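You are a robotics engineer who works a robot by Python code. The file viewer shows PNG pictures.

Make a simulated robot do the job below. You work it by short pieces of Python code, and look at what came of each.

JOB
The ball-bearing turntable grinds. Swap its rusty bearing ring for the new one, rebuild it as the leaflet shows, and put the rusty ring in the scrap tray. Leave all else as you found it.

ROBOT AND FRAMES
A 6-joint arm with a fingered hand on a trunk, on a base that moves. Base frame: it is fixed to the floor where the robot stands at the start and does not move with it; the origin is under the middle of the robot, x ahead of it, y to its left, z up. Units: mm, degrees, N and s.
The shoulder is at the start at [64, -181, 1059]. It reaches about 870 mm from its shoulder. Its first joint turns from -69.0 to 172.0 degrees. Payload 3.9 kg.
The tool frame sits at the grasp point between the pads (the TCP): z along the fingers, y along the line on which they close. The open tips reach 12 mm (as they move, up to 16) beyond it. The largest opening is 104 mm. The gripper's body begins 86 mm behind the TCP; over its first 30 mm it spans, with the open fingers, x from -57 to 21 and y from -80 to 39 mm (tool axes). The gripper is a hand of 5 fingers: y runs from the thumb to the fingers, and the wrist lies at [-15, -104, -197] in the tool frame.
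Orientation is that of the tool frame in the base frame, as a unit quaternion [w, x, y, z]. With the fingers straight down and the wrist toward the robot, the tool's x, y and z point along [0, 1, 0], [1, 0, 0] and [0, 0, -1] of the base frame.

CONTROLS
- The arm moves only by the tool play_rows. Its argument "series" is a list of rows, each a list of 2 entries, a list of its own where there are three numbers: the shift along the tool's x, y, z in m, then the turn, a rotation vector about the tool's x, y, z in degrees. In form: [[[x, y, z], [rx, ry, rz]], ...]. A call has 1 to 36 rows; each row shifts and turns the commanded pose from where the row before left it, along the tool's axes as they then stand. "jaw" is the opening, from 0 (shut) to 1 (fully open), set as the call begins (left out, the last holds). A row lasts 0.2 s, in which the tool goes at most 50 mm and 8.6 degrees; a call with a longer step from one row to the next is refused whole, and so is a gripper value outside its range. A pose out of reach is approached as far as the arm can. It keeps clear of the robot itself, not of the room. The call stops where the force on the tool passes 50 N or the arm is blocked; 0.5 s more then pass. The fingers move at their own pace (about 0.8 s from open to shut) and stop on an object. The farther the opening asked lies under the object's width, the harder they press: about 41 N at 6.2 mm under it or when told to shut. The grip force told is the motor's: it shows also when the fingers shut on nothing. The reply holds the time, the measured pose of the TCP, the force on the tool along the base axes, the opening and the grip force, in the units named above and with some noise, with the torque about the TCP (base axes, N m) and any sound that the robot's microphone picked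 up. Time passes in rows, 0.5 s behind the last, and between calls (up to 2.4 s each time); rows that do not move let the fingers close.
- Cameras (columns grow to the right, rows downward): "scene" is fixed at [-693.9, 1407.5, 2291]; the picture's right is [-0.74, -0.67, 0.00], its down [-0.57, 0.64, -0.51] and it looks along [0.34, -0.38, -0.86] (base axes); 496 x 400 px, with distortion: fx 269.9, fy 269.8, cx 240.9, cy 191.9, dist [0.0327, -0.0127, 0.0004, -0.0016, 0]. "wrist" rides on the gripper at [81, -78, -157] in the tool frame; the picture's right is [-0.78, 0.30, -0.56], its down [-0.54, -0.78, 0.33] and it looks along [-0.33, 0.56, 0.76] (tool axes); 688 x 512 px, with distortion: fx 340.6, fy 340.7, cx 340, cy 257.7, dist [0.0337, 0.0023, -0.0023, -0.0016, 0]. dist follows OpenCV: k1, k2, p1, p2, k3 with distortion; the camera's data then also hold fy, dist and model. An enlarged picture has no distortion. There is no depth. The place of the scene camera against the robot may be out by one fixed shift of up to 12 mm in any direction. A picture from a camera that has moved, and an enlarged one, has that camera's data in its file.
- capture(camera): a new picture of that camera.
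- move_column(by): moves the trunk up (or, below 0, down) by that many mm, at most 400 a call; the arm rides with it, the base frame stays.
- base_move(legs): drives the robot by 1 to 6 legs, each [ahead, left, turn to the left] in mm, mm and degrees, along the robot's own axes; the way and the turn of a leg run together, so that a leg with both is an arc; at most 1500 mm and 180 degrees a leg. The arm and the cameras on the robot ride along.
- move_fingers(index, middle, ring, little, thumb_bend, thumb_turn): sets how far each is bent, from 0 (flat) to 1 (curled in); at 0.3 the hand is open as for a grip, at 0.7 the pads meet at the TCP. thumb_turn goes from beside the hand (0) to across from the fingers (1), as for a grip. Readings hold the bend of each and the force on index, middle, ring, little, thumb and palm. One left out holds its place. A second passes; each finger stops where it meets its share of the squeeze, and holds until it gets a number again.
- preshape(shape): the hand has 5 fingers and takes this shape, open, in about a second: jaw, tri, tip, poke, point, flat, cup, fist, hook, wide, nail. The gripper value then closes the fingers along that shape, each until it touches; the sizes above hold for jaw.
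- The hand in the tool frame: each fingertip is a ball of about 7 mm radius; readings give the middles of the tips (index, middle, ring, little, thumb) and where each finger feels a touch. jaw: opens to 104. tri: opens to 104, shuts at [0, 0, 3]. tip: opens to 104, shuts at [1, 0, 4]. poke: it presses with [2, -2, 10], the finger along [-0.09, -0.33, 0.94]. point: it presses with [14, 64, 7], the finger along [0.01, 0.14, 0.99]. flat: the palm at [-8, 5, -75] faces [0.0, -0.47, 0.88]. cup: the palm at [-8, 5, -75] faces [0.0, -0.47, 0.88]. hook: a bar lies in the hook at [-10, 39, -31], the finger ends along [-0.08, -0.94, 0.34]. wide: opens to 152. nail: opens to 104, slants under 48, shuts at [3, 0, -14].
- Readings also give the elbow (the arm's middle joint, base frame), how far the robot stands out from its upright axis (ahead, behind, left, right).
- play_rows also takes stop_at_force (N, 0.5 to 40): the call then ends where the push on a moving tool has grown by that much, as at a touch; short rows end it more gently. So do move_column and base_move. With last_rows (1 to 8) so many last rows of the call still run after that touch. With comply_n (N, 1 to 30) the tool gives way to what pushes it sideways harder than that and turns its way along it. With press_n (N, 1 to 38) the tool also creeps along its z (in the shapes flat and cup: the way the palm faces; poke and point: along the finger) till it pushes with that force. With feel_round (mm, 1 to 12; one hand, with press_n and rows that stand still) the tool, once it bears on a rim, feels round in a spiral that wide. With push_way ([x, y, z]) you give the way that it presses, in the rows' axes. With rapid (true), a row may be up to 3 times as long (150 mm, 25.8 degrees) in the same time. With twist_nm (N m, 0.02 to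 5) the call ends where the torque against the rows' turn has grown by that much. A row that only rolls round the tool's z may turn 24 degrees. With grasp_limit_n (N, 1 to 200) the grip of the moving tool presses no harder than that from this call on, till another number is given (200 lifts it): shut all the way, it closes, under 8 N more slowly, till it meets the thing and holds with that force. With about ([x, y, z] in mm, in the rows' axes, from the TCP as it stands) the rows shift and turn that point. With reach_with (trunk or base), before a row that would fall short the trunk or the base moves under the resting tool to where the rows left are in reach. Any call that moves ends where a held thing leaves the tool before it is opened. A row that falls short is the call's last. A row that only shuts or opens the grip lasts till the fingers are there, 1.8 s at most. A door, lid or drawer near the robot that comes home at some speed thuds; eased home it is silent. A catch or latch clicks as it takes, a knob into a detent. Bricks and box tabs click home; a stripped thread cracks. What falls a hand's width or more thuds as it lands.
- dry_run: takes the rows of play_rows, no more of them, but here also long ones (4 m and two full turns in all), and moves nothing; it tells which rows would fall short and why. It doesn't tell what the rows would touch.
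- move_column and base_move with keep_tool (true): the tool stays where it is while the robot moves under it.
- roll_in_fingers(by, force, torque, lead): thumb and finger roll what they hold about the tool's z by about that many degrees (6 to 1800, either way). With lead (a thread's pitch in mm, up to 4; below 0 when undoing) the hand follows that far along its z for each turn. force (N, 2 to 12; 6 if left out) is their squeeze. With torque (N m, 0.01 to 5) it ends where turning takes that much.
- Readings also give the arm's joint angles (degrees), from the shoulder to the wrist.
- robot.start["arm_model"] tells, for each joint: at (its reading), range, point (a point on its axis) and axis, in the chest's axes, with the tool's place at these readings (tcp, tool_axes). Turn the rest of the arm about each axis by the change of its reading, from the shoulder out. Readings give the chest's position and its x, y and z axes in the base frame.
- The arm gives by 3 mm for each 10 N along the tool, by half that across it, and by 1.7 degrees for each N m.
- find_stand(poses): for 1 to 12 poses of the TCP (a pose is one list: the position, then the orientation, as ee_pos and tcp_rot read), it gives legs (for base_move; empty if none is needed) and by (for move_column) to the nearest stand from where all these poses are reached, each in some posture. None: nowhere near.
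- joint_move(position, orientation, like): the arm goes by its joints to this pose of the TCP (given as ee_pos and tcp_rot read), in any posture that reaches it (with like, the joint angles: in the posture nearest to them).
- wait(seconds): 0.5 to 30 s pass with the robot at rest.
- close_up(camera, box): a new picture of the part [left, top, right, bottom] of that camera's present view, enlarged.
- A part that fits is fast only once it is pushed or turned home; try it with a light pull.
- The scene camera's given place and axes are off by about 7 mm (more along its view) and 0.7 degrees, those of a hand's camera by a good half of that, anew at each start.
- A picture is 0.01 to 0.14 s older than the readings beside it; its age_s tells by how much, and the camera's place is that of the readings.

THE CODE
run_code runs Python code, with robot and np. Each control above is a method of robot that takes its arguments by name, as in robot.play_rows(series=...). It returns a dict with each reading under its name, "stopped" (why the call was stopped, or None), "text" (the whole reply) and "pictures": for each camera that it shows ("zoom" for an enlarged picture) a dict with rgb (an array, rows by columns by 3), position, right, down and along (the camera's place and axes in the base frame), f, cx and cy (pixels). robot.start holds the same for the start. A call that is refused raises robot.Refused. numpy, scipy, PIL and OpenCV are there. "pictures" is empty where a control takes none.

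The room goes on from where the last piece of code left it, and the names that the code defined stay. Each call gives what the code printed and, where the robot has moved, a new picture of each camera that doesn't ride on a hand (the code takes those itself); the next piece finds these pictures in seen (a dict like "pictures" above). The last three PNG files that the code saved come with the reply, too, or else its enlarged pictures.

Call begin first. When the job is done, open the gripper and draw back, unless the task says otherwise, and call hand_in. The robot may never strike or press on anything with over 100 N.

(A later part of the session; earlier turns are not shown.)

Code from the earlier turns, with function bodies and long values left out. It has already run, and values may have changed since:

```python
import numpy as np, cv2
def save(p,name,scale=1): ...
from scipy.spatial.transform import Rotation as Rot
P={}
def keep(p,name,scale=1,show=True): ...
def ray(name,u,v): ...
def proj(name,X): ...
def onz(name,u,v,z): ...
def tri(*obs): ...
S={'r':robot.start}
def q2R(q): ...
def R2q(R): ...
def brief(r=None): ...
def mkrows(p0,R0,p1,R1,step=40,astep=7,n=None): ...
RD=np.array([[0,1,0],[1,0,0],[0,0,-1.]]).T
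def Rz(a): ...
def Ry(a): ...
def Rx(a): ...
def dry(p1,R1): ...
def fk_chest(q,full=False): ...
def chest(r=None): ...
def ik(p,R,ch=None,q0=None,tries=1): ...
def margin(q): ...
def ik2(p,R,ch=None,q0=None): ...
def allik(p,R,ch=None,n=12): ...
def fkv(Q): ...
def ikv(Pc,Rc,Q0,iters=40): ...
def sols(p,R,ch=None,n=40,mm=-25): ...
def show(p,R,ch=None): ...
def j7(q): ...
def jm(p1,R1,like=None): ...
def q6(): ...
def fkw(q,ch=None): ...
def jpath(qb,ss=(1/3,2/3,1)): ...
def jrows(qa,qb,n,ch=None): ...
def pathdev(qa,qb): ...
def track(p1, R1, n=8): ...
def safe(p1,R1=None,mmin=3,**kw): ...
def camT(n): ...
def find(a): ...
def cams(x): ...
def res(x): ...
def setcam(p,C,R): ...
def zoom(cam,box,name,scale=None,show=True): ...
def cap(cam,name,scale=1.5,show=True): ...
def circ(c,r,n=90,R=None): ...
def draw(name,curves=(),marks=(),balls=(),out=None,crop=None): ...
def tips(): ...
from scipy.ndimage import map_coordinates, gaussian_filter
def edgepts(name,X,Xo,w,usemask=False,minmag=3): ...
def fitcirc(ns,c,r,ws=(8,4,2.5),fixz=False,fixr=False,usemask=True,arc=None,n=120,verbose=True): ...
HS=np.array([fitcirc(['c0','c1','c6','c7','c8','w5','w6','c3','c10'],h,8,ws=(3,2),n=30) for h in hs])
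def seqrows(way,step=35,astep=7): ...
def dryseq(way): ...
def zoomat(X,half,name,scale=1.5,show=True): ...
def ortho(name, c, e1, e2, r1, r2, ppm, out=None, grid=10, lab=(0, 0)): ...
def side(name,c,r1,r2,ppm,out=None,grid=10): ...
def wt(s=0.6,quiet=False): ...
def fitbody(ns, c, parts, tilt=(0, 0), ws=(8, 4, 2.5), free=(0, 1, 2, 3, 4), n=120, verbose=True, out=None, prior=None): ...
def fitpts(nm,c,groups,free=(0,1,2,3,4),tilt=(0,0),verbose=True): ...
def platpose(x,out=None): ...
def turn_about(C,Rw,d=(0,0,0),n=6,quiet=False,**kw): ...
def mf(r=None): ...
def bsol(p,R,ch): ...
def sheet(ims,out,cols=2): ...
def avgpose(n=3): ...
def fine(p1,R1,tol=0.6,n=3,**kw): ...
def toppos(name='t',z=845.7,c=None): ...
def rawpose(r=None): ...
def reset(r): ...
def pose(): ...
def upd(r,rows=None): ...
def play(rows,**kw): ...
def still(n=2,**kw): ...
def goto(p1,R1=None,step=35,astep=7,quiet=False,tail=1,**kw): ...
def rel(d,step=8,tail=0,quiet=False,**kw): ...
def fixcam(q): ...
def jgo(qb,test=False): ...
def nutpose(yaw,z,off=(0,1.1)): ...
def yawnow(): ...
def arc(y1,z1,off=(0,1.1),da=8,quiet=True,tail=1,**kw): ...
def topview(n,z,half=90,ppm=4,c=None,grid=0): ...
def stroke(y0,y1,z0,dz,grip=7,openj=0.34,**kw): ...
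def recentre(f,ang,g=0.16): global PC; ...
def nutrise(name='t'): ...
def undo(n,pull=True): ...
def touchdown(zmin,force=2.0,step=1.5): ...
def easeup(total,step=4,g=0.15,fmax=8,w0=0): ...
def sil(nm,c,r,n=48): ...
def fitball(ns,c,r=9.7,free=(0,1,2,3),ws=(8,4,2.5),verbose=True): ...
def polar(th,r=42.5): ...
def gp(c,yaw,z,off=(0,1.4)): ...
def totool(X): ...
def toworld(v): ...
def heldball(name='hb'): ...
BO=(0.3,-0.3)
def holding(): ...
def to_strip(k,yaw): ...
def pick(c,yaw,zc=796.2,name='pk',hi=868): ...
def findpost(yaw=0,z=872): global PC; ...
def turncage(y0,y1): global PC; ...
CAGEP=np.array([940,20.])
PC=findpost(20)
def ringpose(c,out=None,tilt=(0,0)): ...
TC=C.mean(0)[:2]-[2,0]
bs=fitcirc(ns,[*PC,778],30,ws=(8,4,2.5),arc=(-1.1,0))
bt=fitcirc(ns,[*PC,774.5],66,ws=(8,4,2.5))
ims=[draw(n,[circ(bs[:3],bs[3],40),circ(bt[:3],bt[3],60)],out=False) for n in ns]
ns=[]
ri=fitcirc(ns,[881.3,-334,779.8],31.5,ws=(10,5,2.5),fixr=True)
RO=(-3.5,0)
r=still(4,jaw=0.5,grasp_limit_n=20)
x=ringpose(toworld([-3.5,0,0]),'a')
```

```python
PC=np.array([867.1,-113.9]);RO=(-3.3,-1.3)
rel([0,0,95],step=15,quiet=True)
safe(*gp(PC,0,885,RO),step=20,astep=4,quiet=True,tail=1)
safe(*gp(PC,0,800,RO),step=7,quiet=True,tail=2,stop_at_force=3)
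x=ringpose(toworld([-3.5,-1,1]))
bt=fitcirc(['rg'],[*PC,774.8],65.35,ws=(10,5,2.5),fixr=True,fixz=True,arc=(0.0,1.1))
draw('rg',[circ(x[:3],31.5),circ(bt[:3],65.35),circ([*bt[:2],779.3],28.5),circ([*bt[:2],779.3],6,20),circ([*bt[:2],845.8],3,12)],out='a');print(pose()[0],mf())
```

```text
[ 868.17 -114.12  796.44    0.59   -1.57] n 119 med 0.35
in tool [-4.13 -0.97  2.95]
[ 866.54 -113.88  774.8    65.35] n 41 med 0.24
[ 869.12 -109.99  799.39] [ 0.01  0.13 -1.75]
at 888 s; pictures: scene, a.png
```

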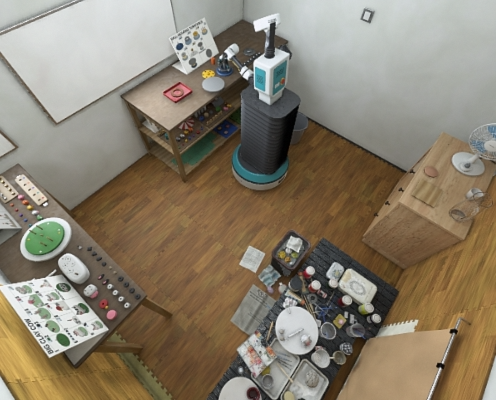

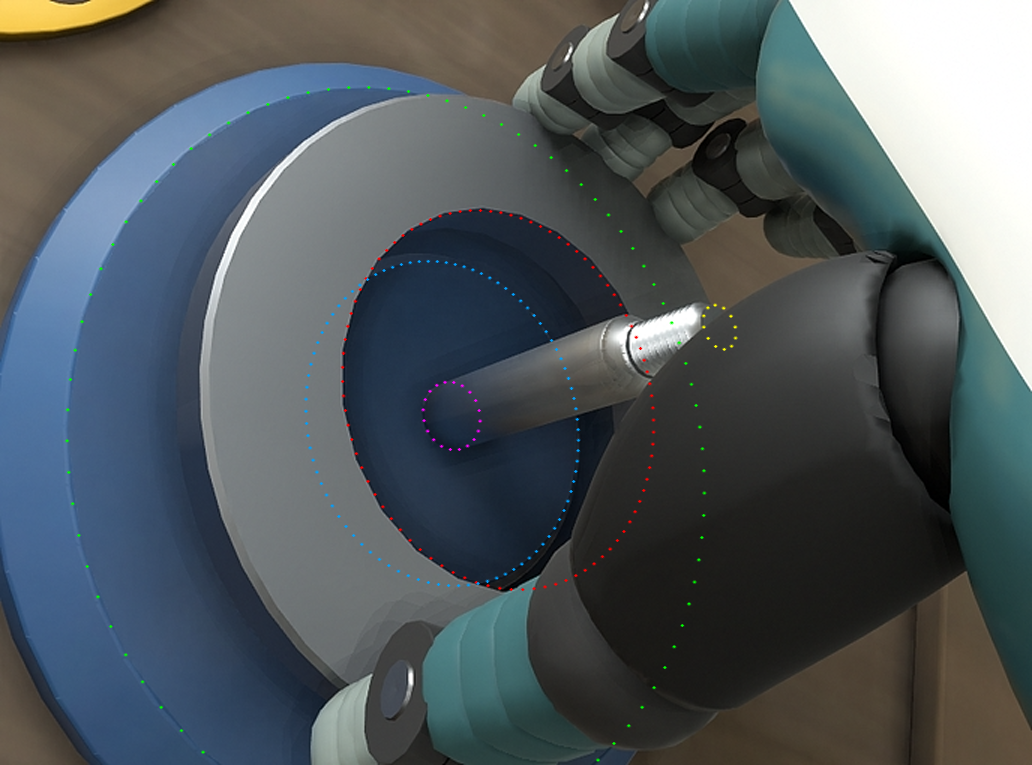

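```python
rel([-1.0,-0.4,-5],step=3,quiet=True)
r=touchdown(782,force=2.5,step=1);r=still(3);print(pose()[0],mf(),r['ft_torque'],r['touch'])
r=rel([0,0,-0.7],tail=3,quiet=True);print(pose()[0],mf(),r['ft_torque'])
r=still(4,jaw=0.78);print(mf(),r['finger forces'])
rel([0,0,85],step=12,quiet=True,tail=1)
ns=[]
for p1,yaw in (([870,-150,880],30),([870,-170,870],-25)):
    safe(p1,Rz(yaw)@RD,quiet=True,tail=2);n=f'v{yaw}';zoomat([*PC,790],90,n,1,show=False);ns.append(n)
x=fitbody(ns,[*PC,786.8],[(31.5,0,-1.1,1.1),(53.2,-0.7,-1.1,0.0)],ws=(10,5,3));bt=fitcirc(ns,[*PC,774.8],65.35,ws=(8,4,2.5),fixr=True)
sheet([draw(n,[circ(x[:3],31.5,40)],out=False) for n in ns],'a')
```

```text
t 890.5 pos [869.3, -110.6, 789.7] q [0.001, 0.705, 0.709, 0.0] F [-1.0, 0.7, -0.4] T [0.0, 0.06, 0.04] w 93.2 gf 20.4 ff [7.9, 6.9, 3.8, 0.0, 18.0, 0.1] STOP stopped in row 8: the force on the tool changed by as much as was asked; the commanded pose now lies on the row's line, as far along as the tool got
[ 869.3 -110.6  789.7] [-0.48 -0.06 -0.14] [-0.04, 0.06, -0.02] [[5.1, 52.7, -0.1], [-11.3, 52.8, 3.0], [-25.8, 48.0, -0.7], None, [-0.3, -52.8, 1.0]]
[ 869.3 -110.6  789. ] [-0.04 -0.07 -0.19] [-0.03, 0.08, 0.0]
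[ 0.   -0.19  0.04] [0.0, 0.0, 0.0, 0.0, 0.0, 0.0]
[ 867.55 -115.26  785.49   -0.01   -0.42] n 356 med 0.64
[ 867.4  -114.5   774.22   65.35] n 200 med 0.6
at 900 s; pictures: scene, a.png
```

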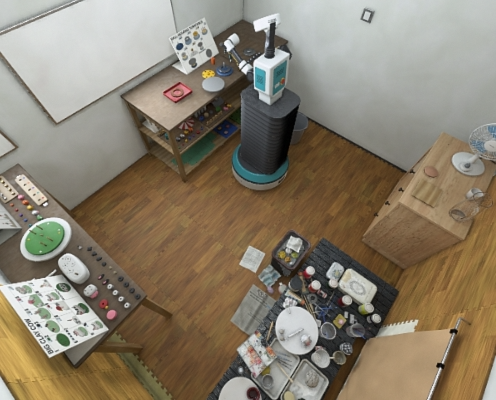

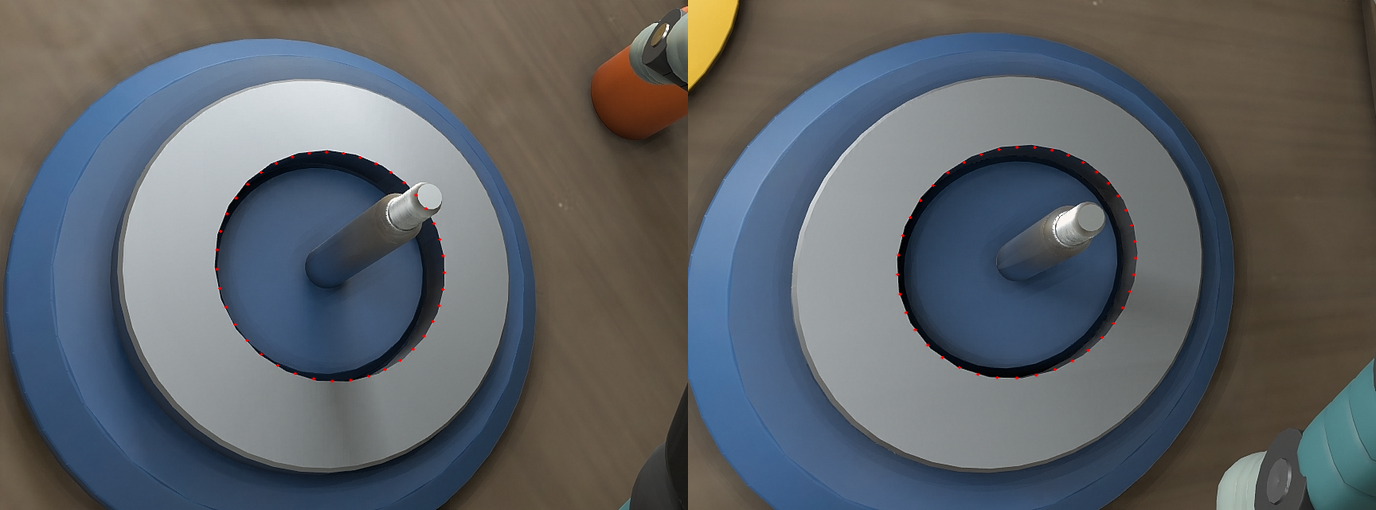

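```python
r=upd(robot.preshape(shape='tri'));still(4,jaw=0.25)
PC=np.array([867.3,-114.3]);PC=findpost(10)
goto(*nutpose(10,806,(0,0.8)),step=7,quiet=True,stop_at_force=2)
r=still(7,jaw=0.0,grasp_limit_n=6);r=still(3,jaw=0.0,grasp_limit_n=12);print(r['grip_width'],r['touch'],mf())
d=np.array([853.0,-106.0])-PC
for i in range(4):
    r=rel([*(d/4),0],step=2,tail=2,quiet=True);print(pose()[0],mf(),r['ft_torque'])
    if np.linalg.norm(mf())>10: break
still(4,jaw=0.25);PC=pose()[0][:2];rel([0,0,65],step=10,quiet=True)
PC=findpost(10);zoomat([*PC,790],100,'a',1)
```

```text
post [ 868.23 -114.91] [ 0.93 -0.61]
2.0 [[5.0, 3.1, 3.9], [-4.3, 5.6, 4.5], None, None, [-0.9, -3.4, 3.4]] [-0.62  0.52  0.08]
[ 863.31 -111.92  805.4 ] [ 3.91 -1.68  0.17] [-0.01, -0.03, -0.01]
[ 859.69 -109.93  805.49] [ 3.76 -1.94  0.3 ] [0.02, -0.11, -0.01]
[ 856.31 -107.78  805.31] [ 4.23 -1.89 -0.02] [-0.06, -0.05, 0.05]
[ 852.67 -105.79  805.38] [ 3.47 -2.27  0.14] [0.0, -0.04, -0.05]
post [ 854.11 -105.79] [1.29 0.15]
at 920 s; pictures: scene, a.png
```

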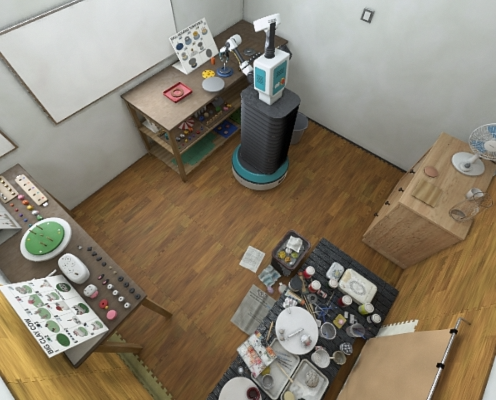

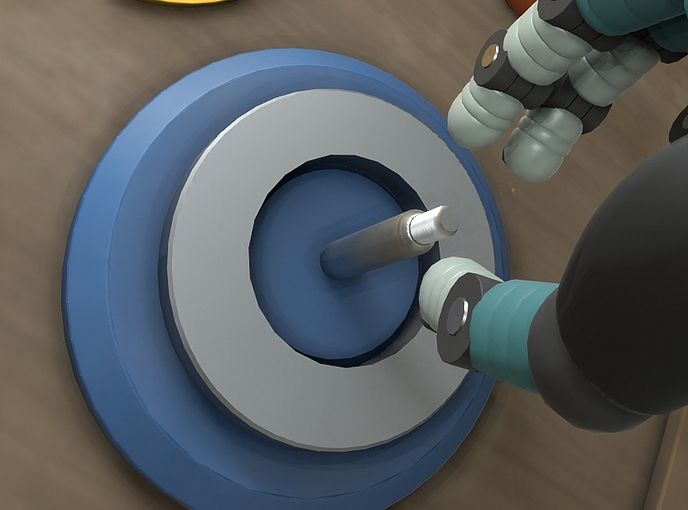

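```python
still(2,jaw=0.31)
safe([*CAGEP,870],Rz(25)@RD,quiet=True);safe([*CAGEP,802],Rz(25)@RD,step=15,quiet=True,tail=2)
zoomat([*CAGEP,768],70,'cg',1.5,show=False)
CAGE=[(6.65,0,-1.1,1.1),(55.5,-13.3,-1.1,-0.2),(55.5,-17,0.6,1.1),(12.6,-13.3,0.4,1.1)]
x=fitbody(['cg'],[*CAGEP,776.4],CAGE,ws=(16,8,4),free=(0,1,2));x=fitbody(['cg'],[*x[:2],776.4],CAGE[:1],ws=(8,4),free=(0,1),out='a')
sheet([topview('cg',763.2,70,5,c=x[:2],grid=10)],'b',1)
r=goto(*gp(x,25,781,(0,0.8)),step=5,quiet=True,tail=0,stop_at_force=2)
r=touchdown(772,force=1.5,step=1);print(pose()[0],r.get('touch'))
```

```text
[939.35  18.91 774.79   0.     0.  ] n 225 med 0.31
[938.41  19.28 776.4    0.     0.  ] n 120 med 0.28
t 927.9 pos [937.3, 18.8, 774.9] q [0.001, 0.537, 0.843, -0.001] F [0.3, 0.3, 1.2] T [0.02, -0.03, -0.04] w 32.0 gf 0.1 ff [0.6, 0.0, 0.0, 0.1, 0.0, 0.0] STOP stopped in row 9: the force on the tool changed by as much as was asked; the commanded pose now lies on the row's line, as far along as the tool got
[937.3  18.8 774.9] [[12.5, 24.6, 12.4], None, None, None, None]
at 928 s; pictures: scene, a.png, b.png
```

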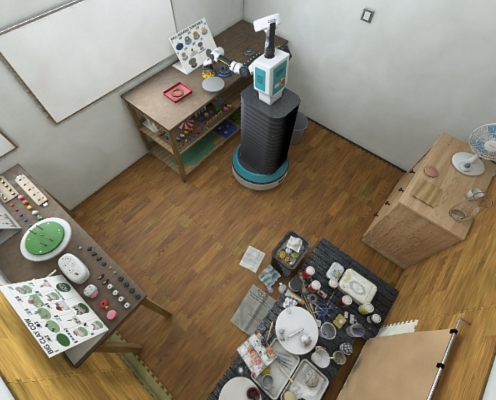

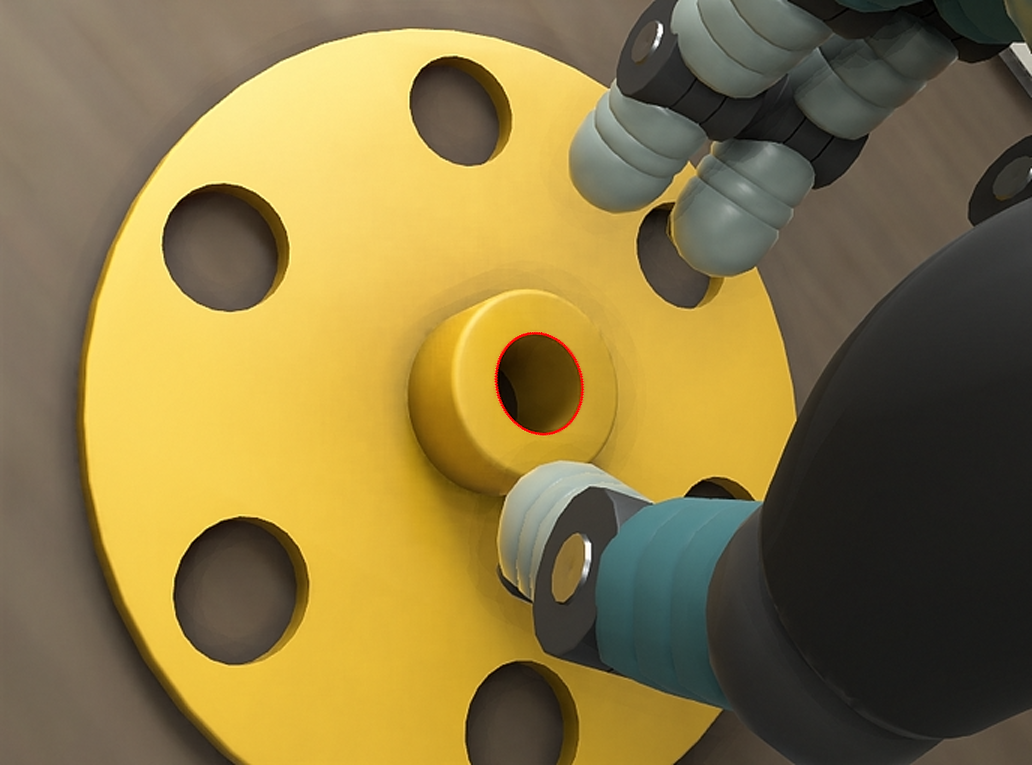

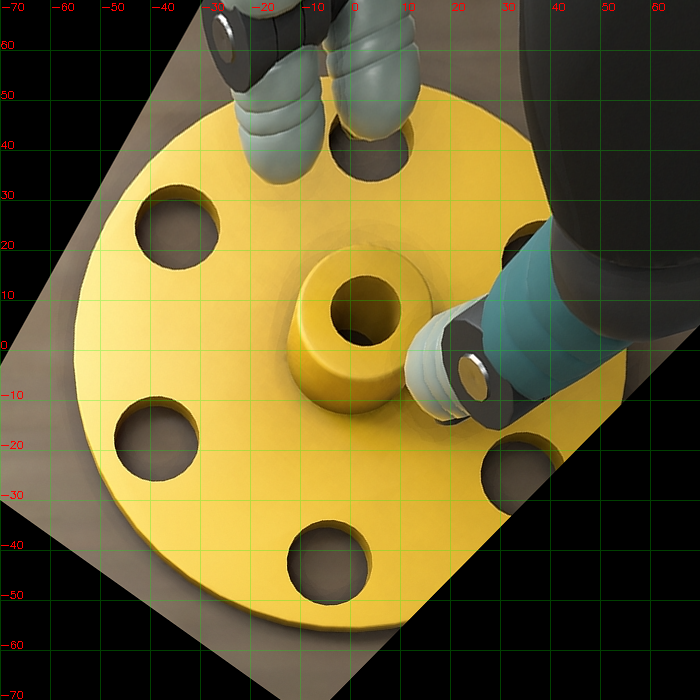

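```python
rel([0.7,0,1.0],quiet=True)
r=still(7,jaw=0.0,grasp_limit_n=6);r=still(3,jaw=0.0,grasp_limit_n=10);print(r['grip_width'],r['touch'],mf())
rel([0,0,20],step=4,quiet=True);rel([0,0,85],step=15,quiet=True)
PC=np.array([853.8,-105.8])
safe(*gp(PC,5,880,(0,0.8)),step=20,quiet=True,tail=0);safe(*gp(PC,5,870,(0,0.8)),step=5,quiet=True,tail=2)
def both(parts,c0,ref,name='bo',out='a',half=100):
    zoomat([*PC,c0[2]-25],half,name,1.5,show=False)
    x=fitbody([name],c0,parts,ws=(16,8,4,2.5))
    b=fitbody([name],[*PC,ref[0]],ref[1],ws=(12,6,3),free=(0,1))
    R=Rot.from_rotvec(np.radians([x[3],x[4],0])).as_matrix()
    draw(name,[circ(x[:3]+R[:,2]*h,r,60,R) for r,h,_,_ in parts]+[circ(b[:3]+[0,0,h],r,60) for r,h,_,_ in ref[1]],out=out)
    return x,b,R
BASE=(774.6,[(65.35,0,0.2,1.1),(53.2,0.3,0.7,1.1)])
x,b,R=both(CAGE,toworld([0,0.8,0.5]),BASE);print(totool(x),'mouth',x[:3]-17*R[:,2],pose()[0])
```

```text
18.0 [[6.9, 9.6, 3.5], [-7.6, 11.2, 3.9], None, None, [0.0, -13.3, 1.8]] [-0.25  0.17 -0.16]
[ 852.55 -107.22  869.03    1.04    1.18] n 210 med 0.25
[ 855.7  -107.59  774.6     0.      0.  ] n 80 med 0.58
[-0.7  -0.83  0.84] mouth [ 852.19 -106.91  852.03] [ 853.31 -106.45  869.87]
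at 937 s; pictures: scene, a.png
```

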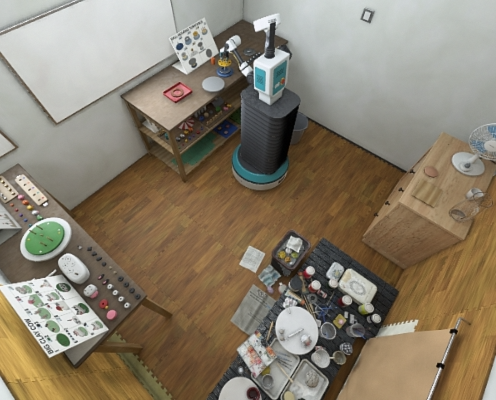

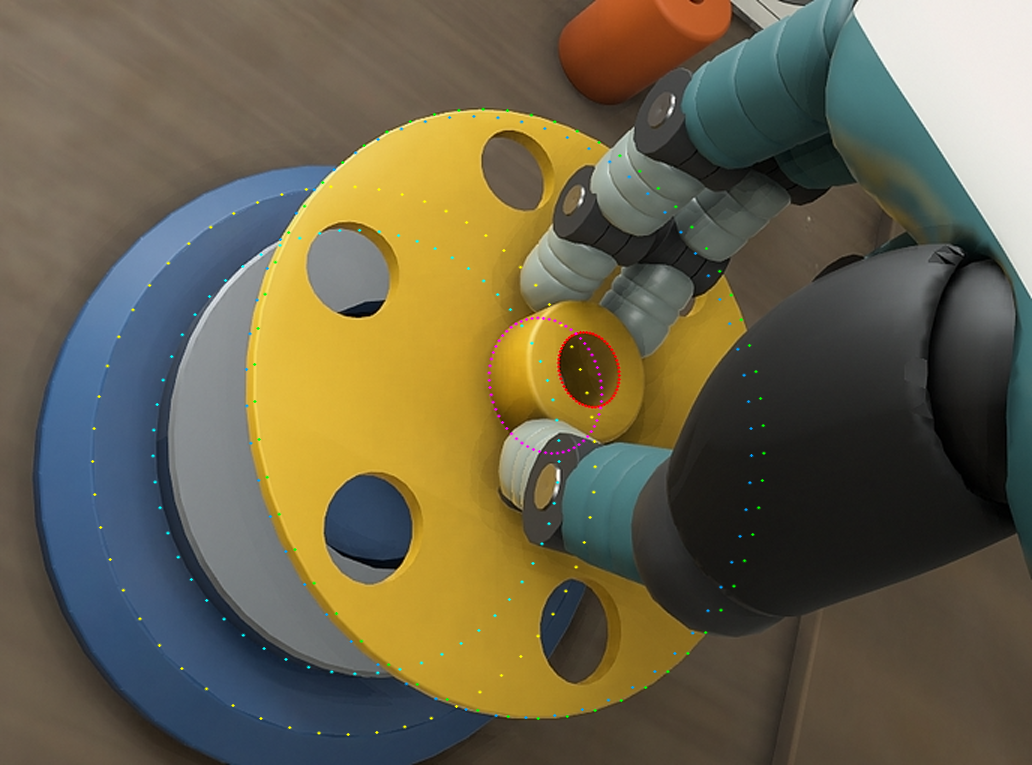

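```python
def easedown(zend,step=4,g=0.2,f0=0,force=2.5,sub=2):
    while pose()[0][2]>zend+0.3:
        f=mf();s=min(step,pose()[0][2]-zend)
        fx=[np.clip(v*g,-0.7,0.7) if abs(v)>0.5 else 0 for v in f[:2]]
        r=rel([fx[0],fx[1],-s],step=sub,tail=0,quiet=True,stop_at_force=force);st=r['stopped']
        r=still(3);print(pose()[0],mf(),r['ft_torque'],'STOP' if st else '')
        if st or mf()[2]-f0>force: return False
    return True
rel([2.0,0.6,0],quiet=True,tail=2)
ok=easedown(842,step=7,f0=-0.4)
zoomat([*PC,830],60,'a');
```

```text
[ 855.37 -106.5   862.85] [-0.01 -0.46 -0.39] [-0.02, 0.01, -0.02] 
[ 855.22 -106.38  855.99] [ 0.04 -0.13 -0.05] [0.0, 0.0, 0.03] 
[ 855.17 -106.2   848.91] [ 0.19 -0.04 -0.34] [-0.01, 0.01, 0.0] 
t 944.5 pos [856.8, -106.6, 847.7] q [0.0, 0.675, 0.738, 0.001] F [1.4, -1.6, -0.6] T [0.01, -0.01, 0.0] w 17.3 gf 10.2 ff [5.1, 5.4, 0.1, 0.0, 9.1, 0.0] STOP stopped in row 4: the force on the tool changed by as much as was asked; the commanded pose now lies on the row's line, as far along as the tool got
[ 856.7 -106.4  847.9] [ 0.69 -0.4  -0.06] [-0.02, -0.06, 0.01] STOP
at 945 s; pictures: scene, a.png
```

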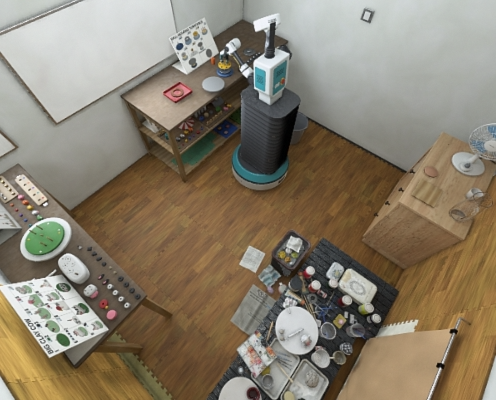

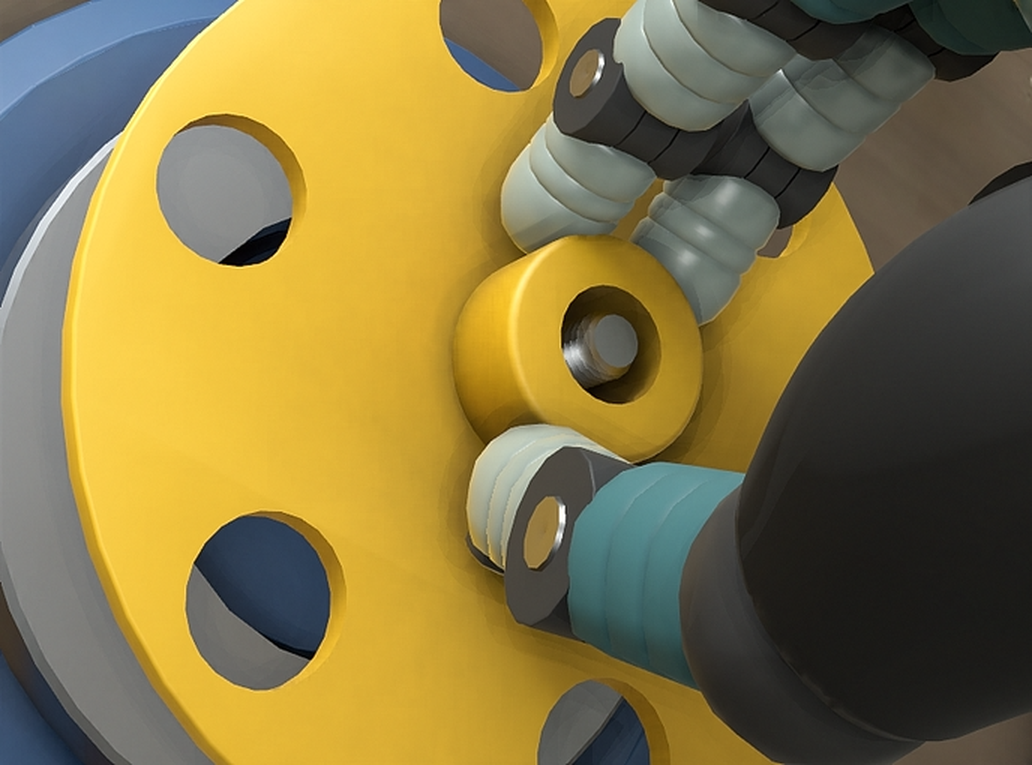

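```python
rel([0.6,-0.6,0],quiet=True,tail=2)
for k in range(4):
    ok=easedown(836,step=3,f0=-0.4,force=3,sub=1.5)
    if ok: break
if ok:
    ok=easedown(808,step=10,f0=-0.4,force=3,sub=3)
    if ok:
        r=touchdown(799,force=2.5,step=1);r=still(3);print(pose()[0],mf(),r['ft_torque'])
zoomat([*PC,800],80,'a');
```

```text
[ 856.6  -107.42  844.48] [ 1.95 -0.4  -0.38] [0.01, -0.05, -0.01] 
[ 856.61 -107.28  841.59] [ 0.03 -0.04 -0.34] [0.01, 0.02, 0.0] 
[ 856.49 -107.1   838.41] [ 0.12  0.05 -0.34] [-0.02, -0.04, 0.01] 
[ 856.64 -107.22  835.92] [ 0.45  0.13 -0.12] [-0.04, -0.01, 0.02] 
[ 856.9  -107.3   825.46] [-0.22  0.35 -0.39] [0.01, -0.02, -0.01] 
[ 856.72 -107.33  815.56] [ 0.15  0.3  -0.66] [-0.03, 0.0, -0.01] 
[ 856.61 -107.29  808.05] [ 0.06  0.46 -0.43] [0.0, 0.02, -0.06] 
t 959.7 pos [854.8, -107.5, 804.3] q [0.0, 0.676, 0.737, 0.001] F [-0.1, 0.0, 0.5] T [0.01, -0.01, -0.01] w 16.9 gf 9.7 ff [5.2, 4.5, 0.0, 0.0, 8.9, 0.0] STOP stopped in row 8: the force on the tool changed by as much as was asked; the commanded pose now lies on the row's line, as far along as the tool got
[ 854.8 -107.5  804.3] [ 0.09 -0.07  0.64] [-0.03, 0.01, 0.0]
at 960 s; pictures: scene, a.png
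```

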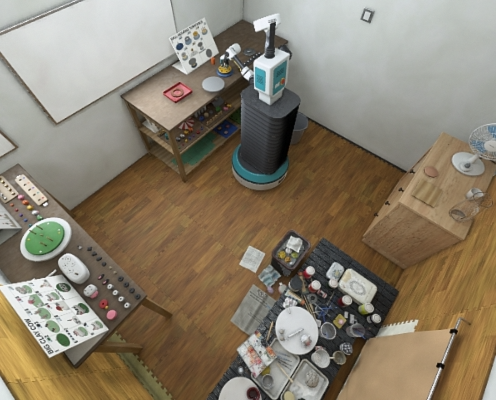

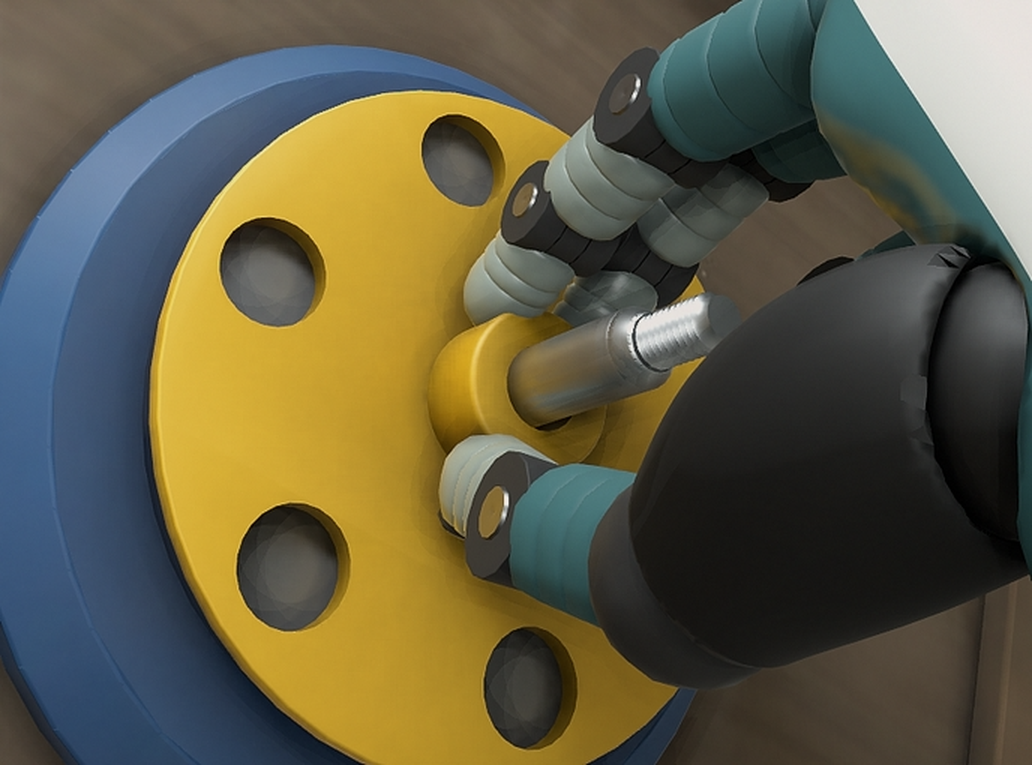

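```python
still(4,jaw=0.3);rel([0,0,68],step=10,quiet=True)
PC=np.array([855,-107.3]);PC=findpost(5)
def cageholes(th0,skip=()):
    safe([PC[0]+5,PC[1]-55,880],RD,quiet=True,tail=2);zoomat([*PC,795],85,'ch',1.5,show=False)
    # search the turn of the cage by the darkness of the holes
    tv=topview('ch',790.4,60,2).astype(float);yel=tv[...,0]-tv[...,2]
    sc=[]
    ths=np.arange(th0-30,th0+30,1.0)
    for t in ths:
        v=0
        for k in range(6):
            if k in skip: continue
            X=circ([*(polar(t+60*k)-PC),0],6,12);v+=map_coordinates(yel,[(60-X[:,0])*2,(60-X[:,1])*2],order=1).mean()
        sc.append(v)
    sc=gaussian_filter(np.array(sc),2,mode='wrap');t=ths[np.argmin(sc)]
    H=np.array([fitcirc(['ch'],[*polar(t+60*k),790.4],8.5,ws=(10,5,3),fixz=True,fixr=True,n=40,verbose=False) if k not in skip else [*polar(t+60*k),790.4,8.5] for k in range(6)])
    print('turn',t,np.degrees(np.arctan2(*(H[:,:2]-PC).T[::-1])),np.linalg.norm(H[:,:2]-PC,axis=1));return t,H
t0,H=cageholes(-85);draw('ch',[circ(h[:3],8.5,24) for h in H],out='a')
def pick(c,yaw,zc=796.2,name='pk',hi=868):
    p=pose()[0]
    if p[2]<hi-15: goto([p[0],p[1],hi-10],step=20,quiet=True,tail=0)
    still(1,jaw=0.25)
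    safe(*gp(c,yaw,hi,BO),quiet=True,tail=0);safe(*gp(c,yaw,zc+24,BO),step=12,quiet=True,tail=2)
    zoomat([c[0],c[1],zc],45,name,1,show=False);b=fitball([name],[c[0],c[1],zc],9.7,free=(0,1),ws=(22,10,4),verbose=False);print('ball',b[:2],b[:2]-c[:2])
    if np.linalg.norm(b[:2]-c[:2])>4.5: raise RuntimeError('ball not where expected')
    r=goto(*gp(b,yaw,zc+11,(0,0.3)),step=4,quiet=True,tail=0,stop_at_force=2)
    if r['stopped']: raise RuntimeError('early touch')
    r=touchdown(zc+3,force=1.5,step=1);z=pose()[0][2]
    zoomat([c[0],c[1],zc],40,'pq',1,show=False);v=totool(fitball(['pq'],[b[0],b[1],zc],9.7,free=(0,1,2),ws=(14,7,4),verbose=False));print('in tool',v)
    if z>zc+10: raise RuntimeError('high touch')
    rel([0,0,0.3],quiet=True)
    r=still(7,jaw=0.0,grasp_limit_n=6.5);print('grip',z,r['grip_width'],r['touch'],mf())
    r=rel([0,0,4],step=2,tail=3,quiet=True);print('   up',r['grip_width'],r['finger forces'],r['touch'],mf())
    if not holding(): raise RuntimeError('no ball')
    if np.mean([r['touch'][i][2] for i in (0,1,4)])>6.3: raise RuntimeError('shallow grip')
    return b
def holding():
    r=S['r'];return 8<r['grip_width']<18 and r['finger forces'][4]>2 and r['fingertips'][4][1]<-11
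def to_cage(h,yaw,name):
    p=pose()[0];goto([p[0],p[1],868],step=14,quiet=True,tail=0)
    if not holding(): raise RuntimeError('lost ball')
    safe(*gp(h,yaw,868,BO),step=22,astep=5,quiet=True,tail=0);safe(*gp(h,yaw,826,BO),step=10,quiet=True,tail=2,stop_at_force=3)
    if not holding() or S['r']['stopped']: raise RuntimeError('lost ball or touch')
    zoomat(h[:3],30,'sh',1,show=False);x=fitcirc(['sh'],h[:3],8.5,ws=(24,10,4),fixz=True,fixr=True,n=40,arc=(-0.3,1.1),verbose=False)
    print('hole',x[:2]-h[:2])
    if np.linalg.norm(x[:2]-h[:2])>3.5: raise RuntimeError('hole not where expected')
    goto(*gp(x,yaw,808,BO),step=6,quiet=True,tail=0,stop_at_force=2.5)
    r=touchdown(800,force=1.5,step=1);z=pose()[0][2]
    if z>807.5: raise RuntimeError('ball stands high')
    r=still(4,jaw=0.23);print('released at',z,mf(),r['finger forces'])
    rel([0,0,25],step=6,quiet=True,tail=1);zoomat(h[:3],55,name,1,show=False)
SB=HS[:,:2]+[-0.4,-1.3]
pick(SB[0],0,zc=778.7,name='pk1');to_cage(H[0],t0+90,'d1')
sheet([P[n]['rgb'] for n in ('pk1','pq','sh','d1')],'b')
```

```text
post [ 855.43 -108.22] [ 0.43 -0.92]
turn -86.0 [ -84.18  -26.     31.9    91.46  153.32 -144.4 ] [43.47 44.48 43.8  42.11 41.01 41.73]
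ball [ 786.49 -297.22] [-1.64  2.43]
t 972.8 pos [787.7, -296.2, 785.9] q [0.002, 0.708, 0.706, 0.0] F [-0.1, 0.2, -0.5] T [-0.01, 0.04, -0.02] w 28.1 gf 0.1 ff [0.1, 0.1, 0.0, 0.0, 0.1, 0.0] STOP stopped in row 6: the force on the tool changed by as much as was asked; the commanded pose now lies on the row's line, as far along as the tool got
in tool [-0.84  0.36  7.08]
grip 785.9 14.6 [[5.2, 8.1, 5.4], [-6.2, 8.9, 5.8], None, None, [-1.2, -8.7, 3.8]] [ 0.93 -0.05  0.54]
   up 14.5 [1.5, 3.4, 0.0, 0.0, 4.4, 0.0] [[5.0, 7.0, 5.3], [-7.5, 9.2, 4.4], None, None, [-0.6, -8.8, 2.6]] [ 0.02 -0.01 -0.27]
hole [0.99 1.34]
t 985.5 pos [860.1, -151.5, 806.7] q [-0.001, 0.682, 0.731, 0.0] F [-0.2, 1.2, 0.3] T [0.02, -0.01, 0.02] w 14.8 gf 4.4 ff [0.6, 2.6, 0.1, 0.0, 3.3, 0.0] STOP stopped in row 4: the force on the tool changed by as much as was asked; the commanded pose now lies on the row's line, as far along as the tool got
released at 806.7 [0.01 0.24 0.04] [0.0, 0.0, 0.0, 0.1, 0.1, 0.1]
at 989 s; pictures: scene, a.png, b.png
```

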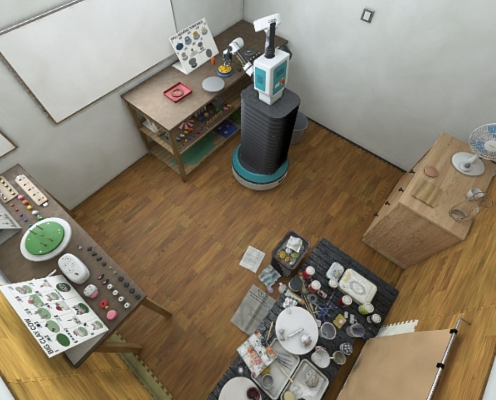

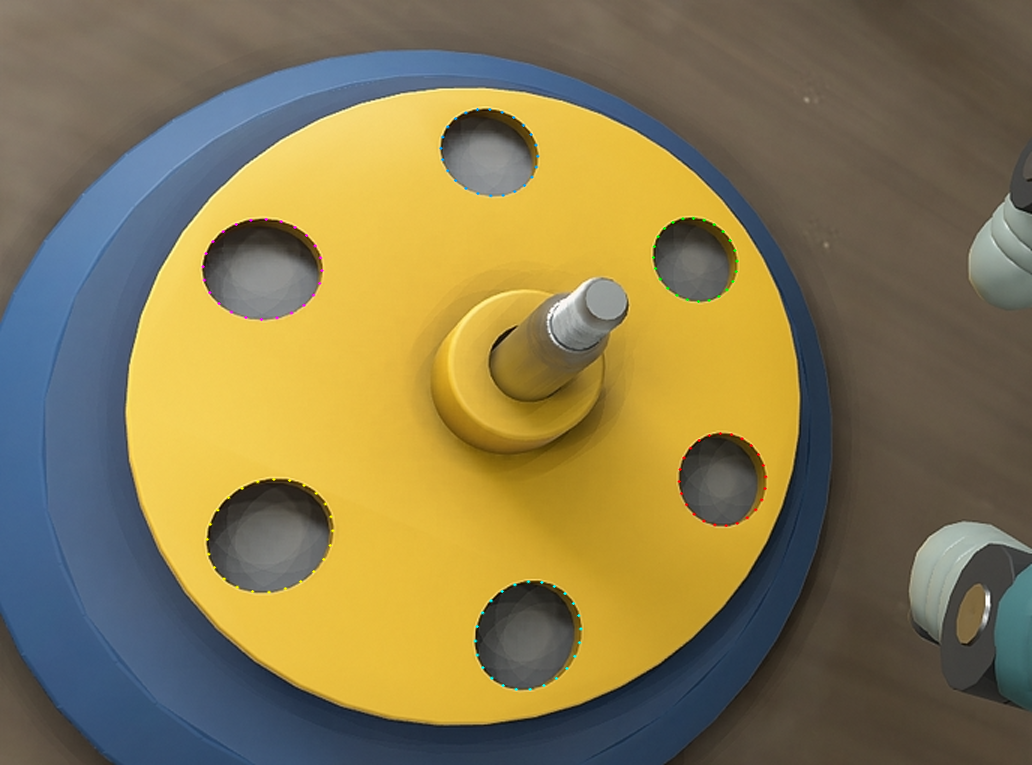

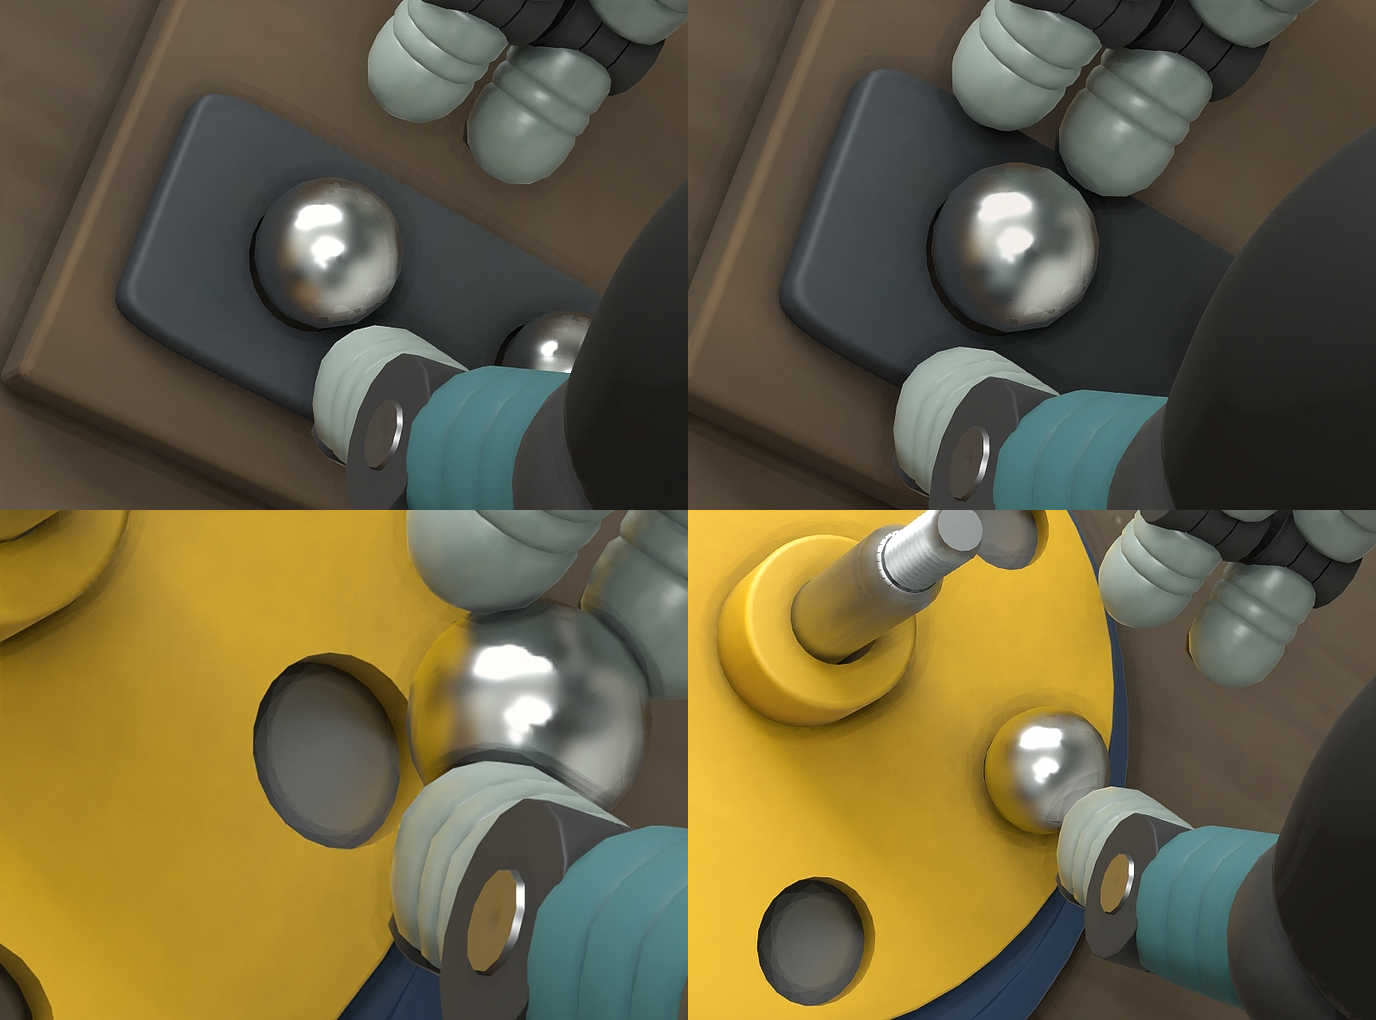

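```python
def pick(c,yaw,zc=796.2,name='pk',hi=868):
    p=pose()[0]
    if p[2]<hi-15: goto([p[0],p[1],hi-5],step=20,quiet=True,tail=0)
    still(1,jaw=0.25)
    safe(*gp(c,yaw,hi,BO),quiet=True,tail=0);safe(*gp(c,yaw,zc+24,BO),step=12,quiet=True,tail=2)
    zoomat([c[0],c[1],zc],45,name,1,show=False);b=fitball([name],[c[0],c[1],zc],9.7,free=(0,1),ws=(22,10,4),verbose=False);print('ball',b[:2],b[:2]-c[:2])
    if np.linalg.norm(b[:2]-c[:2])>4.5: raise RuntimeError('ball not where expected')
    r=goto(*gp(b,yaw,zc+11.5,(0,0.3)),step=4,quiet=True,tail=0,stop_at_force=2)
    if r['stopped']: raise RuntimeError('early touch')
    r=touchdown(zc+3,force=1.5,step=1);z=pose()[0][2]
    if z>zc+10.5: raise RuntimeError('high touch')
    zoomat([c[0],c[1],zc],40,'pq',1,show=False);v=totool(fitball(['pq'],toworld([0,0,7.3]),9.7,free=(0,1),ws=(18,8,4),verbose=False));print('in tool',v)
    rel(pose()[1]@np.array([np.clip(v[0]-0.2,-1.5,1.5),np.clip(v[1],-1,1)*0.5,-0.3]),quiet=True,tail=1)
    r=still(7,jaw=0.0,grasp_limit_n=7.5);print('grip',z,r['grip_width'],r['touch'],mf())
    r=rel([0,0,4],step=2,tail=3,quiet=True);print('   up',r['grip_width'],r['finger forces'],r['touch'],mf())
    if not holding() or min(r['finger forces'][:2])<0.8: raise RuntimeError('poor grip')
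    if np.mean([r['touch'][i][2] for i in (0,1,4)])>6.3: raise RuntimeError('shallow grip')
    return b
def to_cage(h,yaw,name):
    p=pose()[0];goto([p[0],p[1],868],step=14,quiet=True,tail=0)
    if not holding(): raise RuntimeError('lost ball')
    safe(*gp(h,yaw,868,BO),step=22,astep=5,quiet=True,tail=0);safe(*gp(h,yaw,826,BO),step=10,quiet=True,tail=2,stop_at_force=3)
    if not holding() or S['r']['stopped']: raise RuntimeError('lost ball or touch')
    zoomat(h[:3],30,'sh',1,show=False);x=fitcirc(['sh'],h[:3],8.5,ws=(30,14,7,4),fixz=True,fixr=True,n=40,arc=(-0.3,1.1),verbose=False)
    print('hole',x[:2]-h[:2])
    if np.linalg.norm(x[:2]-h[:2])>3.5: raise RuntimeError('hole not where expected')
    goto(*gp(x,yaw,809,BO),step=6,quiet=True,tail=0,stop_at_force=2.5)
    r=touchdown(800,force=1.5,step=1);z=pose()[0][2]
    if z>807.8: raise RuntimeError('ball stands high')
    r=still(4,jaw=0.23);print('released at',z,mf(),r['finger forces'])
    rel([0,0,25],step=6,quiet=True,tail=1);zoomat(h[:3],55,name,1,show=False)
SB=HS[:,:2]+[-1,0]
pick(SB[1],0,zc=778.1,name='pk1');to_cage(H[1]+[0.3,0.7,0,0],58,'d1')
pick(SB[2],0,zc=778.1,name='pk2');to_cage(H[5]+[0.3,0.7,0,0],-42,'d2')
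sheet([P[n]['rgb'] for n in ('pk1','d1','pk2','d2')],'b')
```

```text
ball [ 789.15 -339.81] [0.03 0.25]
t 997.3 pos [789.3, -340.9, 785.7] q [0.002, 0.709, 0.705, 0.0] F [-1.1, -0.4, 2.4] T [-0.03, -0.02, 0.02] w 25.3 gf 0.1 ff [0.0, 1.5, 0.0, 0.1, 0.0, 0.0] STOP stopped in row 8: the force on the tool changed by as much as was asked; the commanded pose now lies on the row's line, as far along as the tool got
in tool [ 0.11 -0.26  7.3 ]
grip 785.7 10.6 [[5.9, 7.9, 5.0], [-6.2, 9.0, 5.0], None, None, [0.1, -8.2, 5.3]] [ 0.07 -0.23  2.34]
   up 10.8 [3.5, 4.6, 0.0, 0.1, 7.5, 0.0] [[6.0, 7.6, 5.1], [-5.7, 8.0, 4.7], None, None, [-0.1, -8.4, 4.6]] [-0.06  0.14 -0.39]
hole [-0.69 -1.58]
t 1010.8 pos [894.9, -129.5, 805.2] q [0.0, 0.271, 0.963, -0.001] F [-2.1, 0.8, 0.0] T [0.04, -0.02, -0.01] w 9.1 gf 7.0 ff [3.4, 6.0, 0.1, 0.1, 8.2, 0.0] STOP stopped in row 5: the force on the tool changed by as much as was asked; the commanded pose now lies on the row's line, as far along as the tool got
released at 805.2 [-0.51 -0.01  0.12] [0.0, 0.0, 0.0, 0.1, 0.0, 0.1]
ball [ 791.06 -383.11] [ 0.29 -1.33]
t 1021.5 pos [792.8, -384.1, 785.2] q [0.003, 0.705, 0.709, 0.001] F [0.4, -0.5, 0.1] T [-0.03, 0.03, 0.02] w 25.6 gf 0.1 ff [0.0, 0.1, 0.0, 0.0, 0.1, 0.1] STOP stopped in row 6: the force on the tool changed by as much as was asked; the commanded pose now lies on the row's line, as far along as the tool got
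in tool [ 1.11 -1.05  7.29]
grip 785.2 14.4 [[6.3, 8.9, 5.3], [-5.9, 9.7, 5.5], None, None, [-0.2, -8.3, 3.9]] [ 0.23 -0.23  0.76]
   up 14.4 [2.0, 2.0, 0.0, 0.0, 3.7, 0.2] [[4.9, 9.5, 4.8], [-5.8, 10.4, 4.9], None, None, [0.4, -8.0, 5.8]] [-0.25  0.25 -0.22]
hole [-0.78  0.32]
t 1043.5 pos [821.2, -147.2, 826.4] q [0.001, 0.906, 0.422, -0.002] F [0.7, -0.3, 0.0] T [0.04, 0.0, -0.02] w 0.5 gf 0.1 ff [0.0, 0.0, 0.0, 0.1, 0.0, 0.1] STOP stopped in row 22: the held thing left the tool; the commanded pose is now the measured one
Traceback (most recent call last):
  File "code102", line 35, in <module>
    pick(SB[2],0,zc=778.1,name='pk2');to_cage(H[5]+[0.3,0.7,0,0],-42,'d2')
                                      ~~~~~~~^^^^^^^^^^^^^^^^^^^^^^^^^^^^^
  File "code102", line 30, in to_cage
    if z>807.8: raise RuntimeError('ball stands high')
                ^^^^^^^^^^^^^^^^^^^^^^^^^^^^^^^^^^^^^^
RuntimeError: ball stands high
at 1044 s; pictures: scene, 1085_zoom.png, 1089_zoom.png, 1097_zoom.png
```

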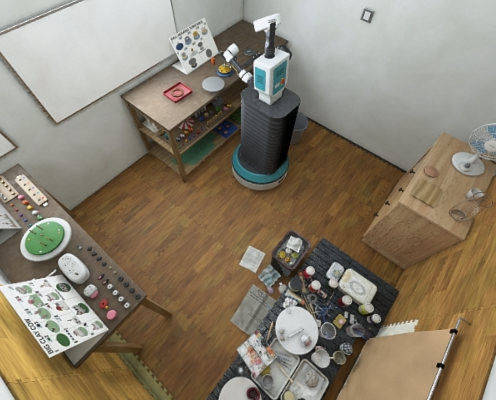

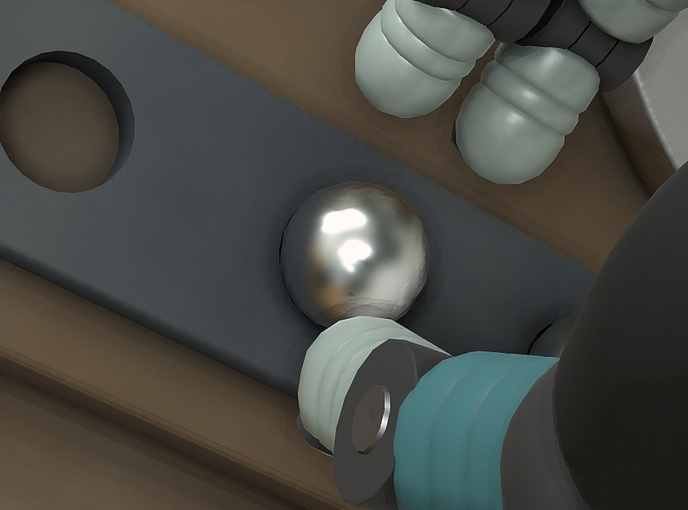

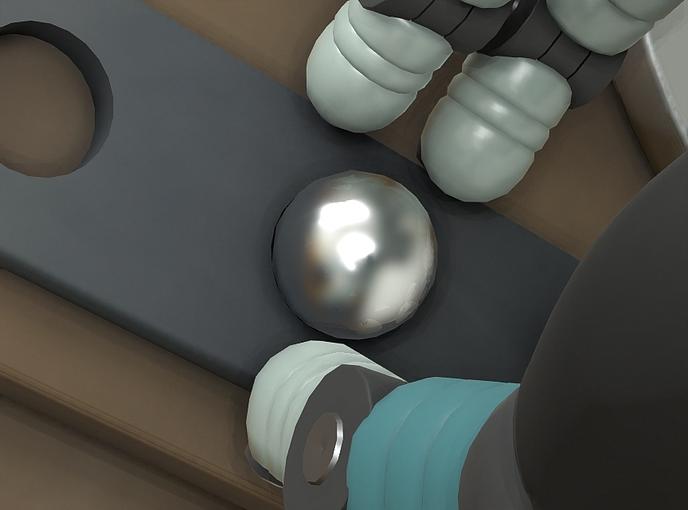

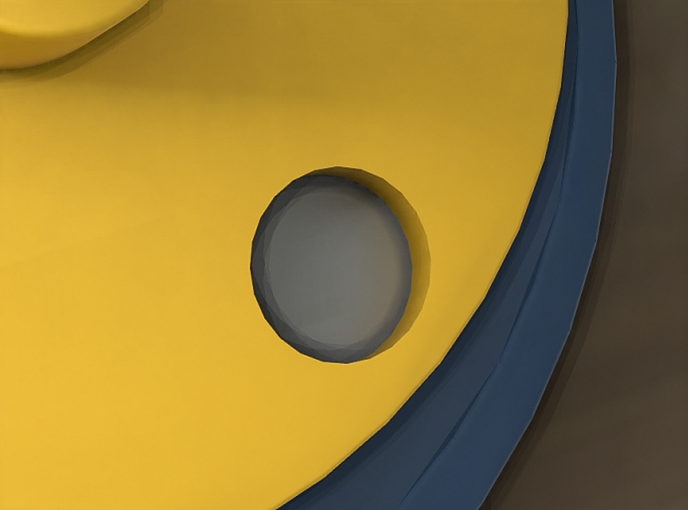

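```python
print(S['r']['text'])
cap('wrist','a')
zoom('scene',[195,35,265,95],'b')
```

```text
time: 1043.5
ee_pos: [821.2, -147.2, 826.4]
tcp_rot: [0.001, 0.906, 0.422, -0.002]
ft_force: [0.7, -0.3, 0.0]
ft_torque: [0.04, 0.0, -0.02]
grip_width: 0.5
gripper_force: 0.1
shape: tri
bend: [0.68, 0.69, 0.95, 0.96, 0.71, 1.0]
finger forces: [0.0, 0.0, 0.0, 0.1, 0.0, 0.1]
fingertips: [[9.8, 9.4, 3.6], [-9.4, 8.5, 4.4], [-25.2, -7.6, -56.1], [-35.6, -7.3, -61.9], [-0.4, -8.8, 2.3]]
joint angles: [32.8, -14.6, 0.0, 88.9, -37.8, -87.1, 35.5]
elbow: [456.4, -43.1, 894.0]
joints allow a turn about the tool's z of: [0.0, -130.0]
trunk travel left (down, up): [-273.0, 185.0]
robot x, y, heading: [246.3, 56.3, 0.4]
stands out: [616.0, 319.0, 294.0, 284.0]
chest position: [244.2, 54.7, 1167.8]
chest axes: [[0.9957, 0.0056, -0.0923], [-0.0055, 1.0, 0.0015], [0.0923, -0.001, 0.9957]]
stopped in row 22: the held thing left the tool; the commanded pose is now the measured one
at 1044 s; pictures: a.png, b.png
```

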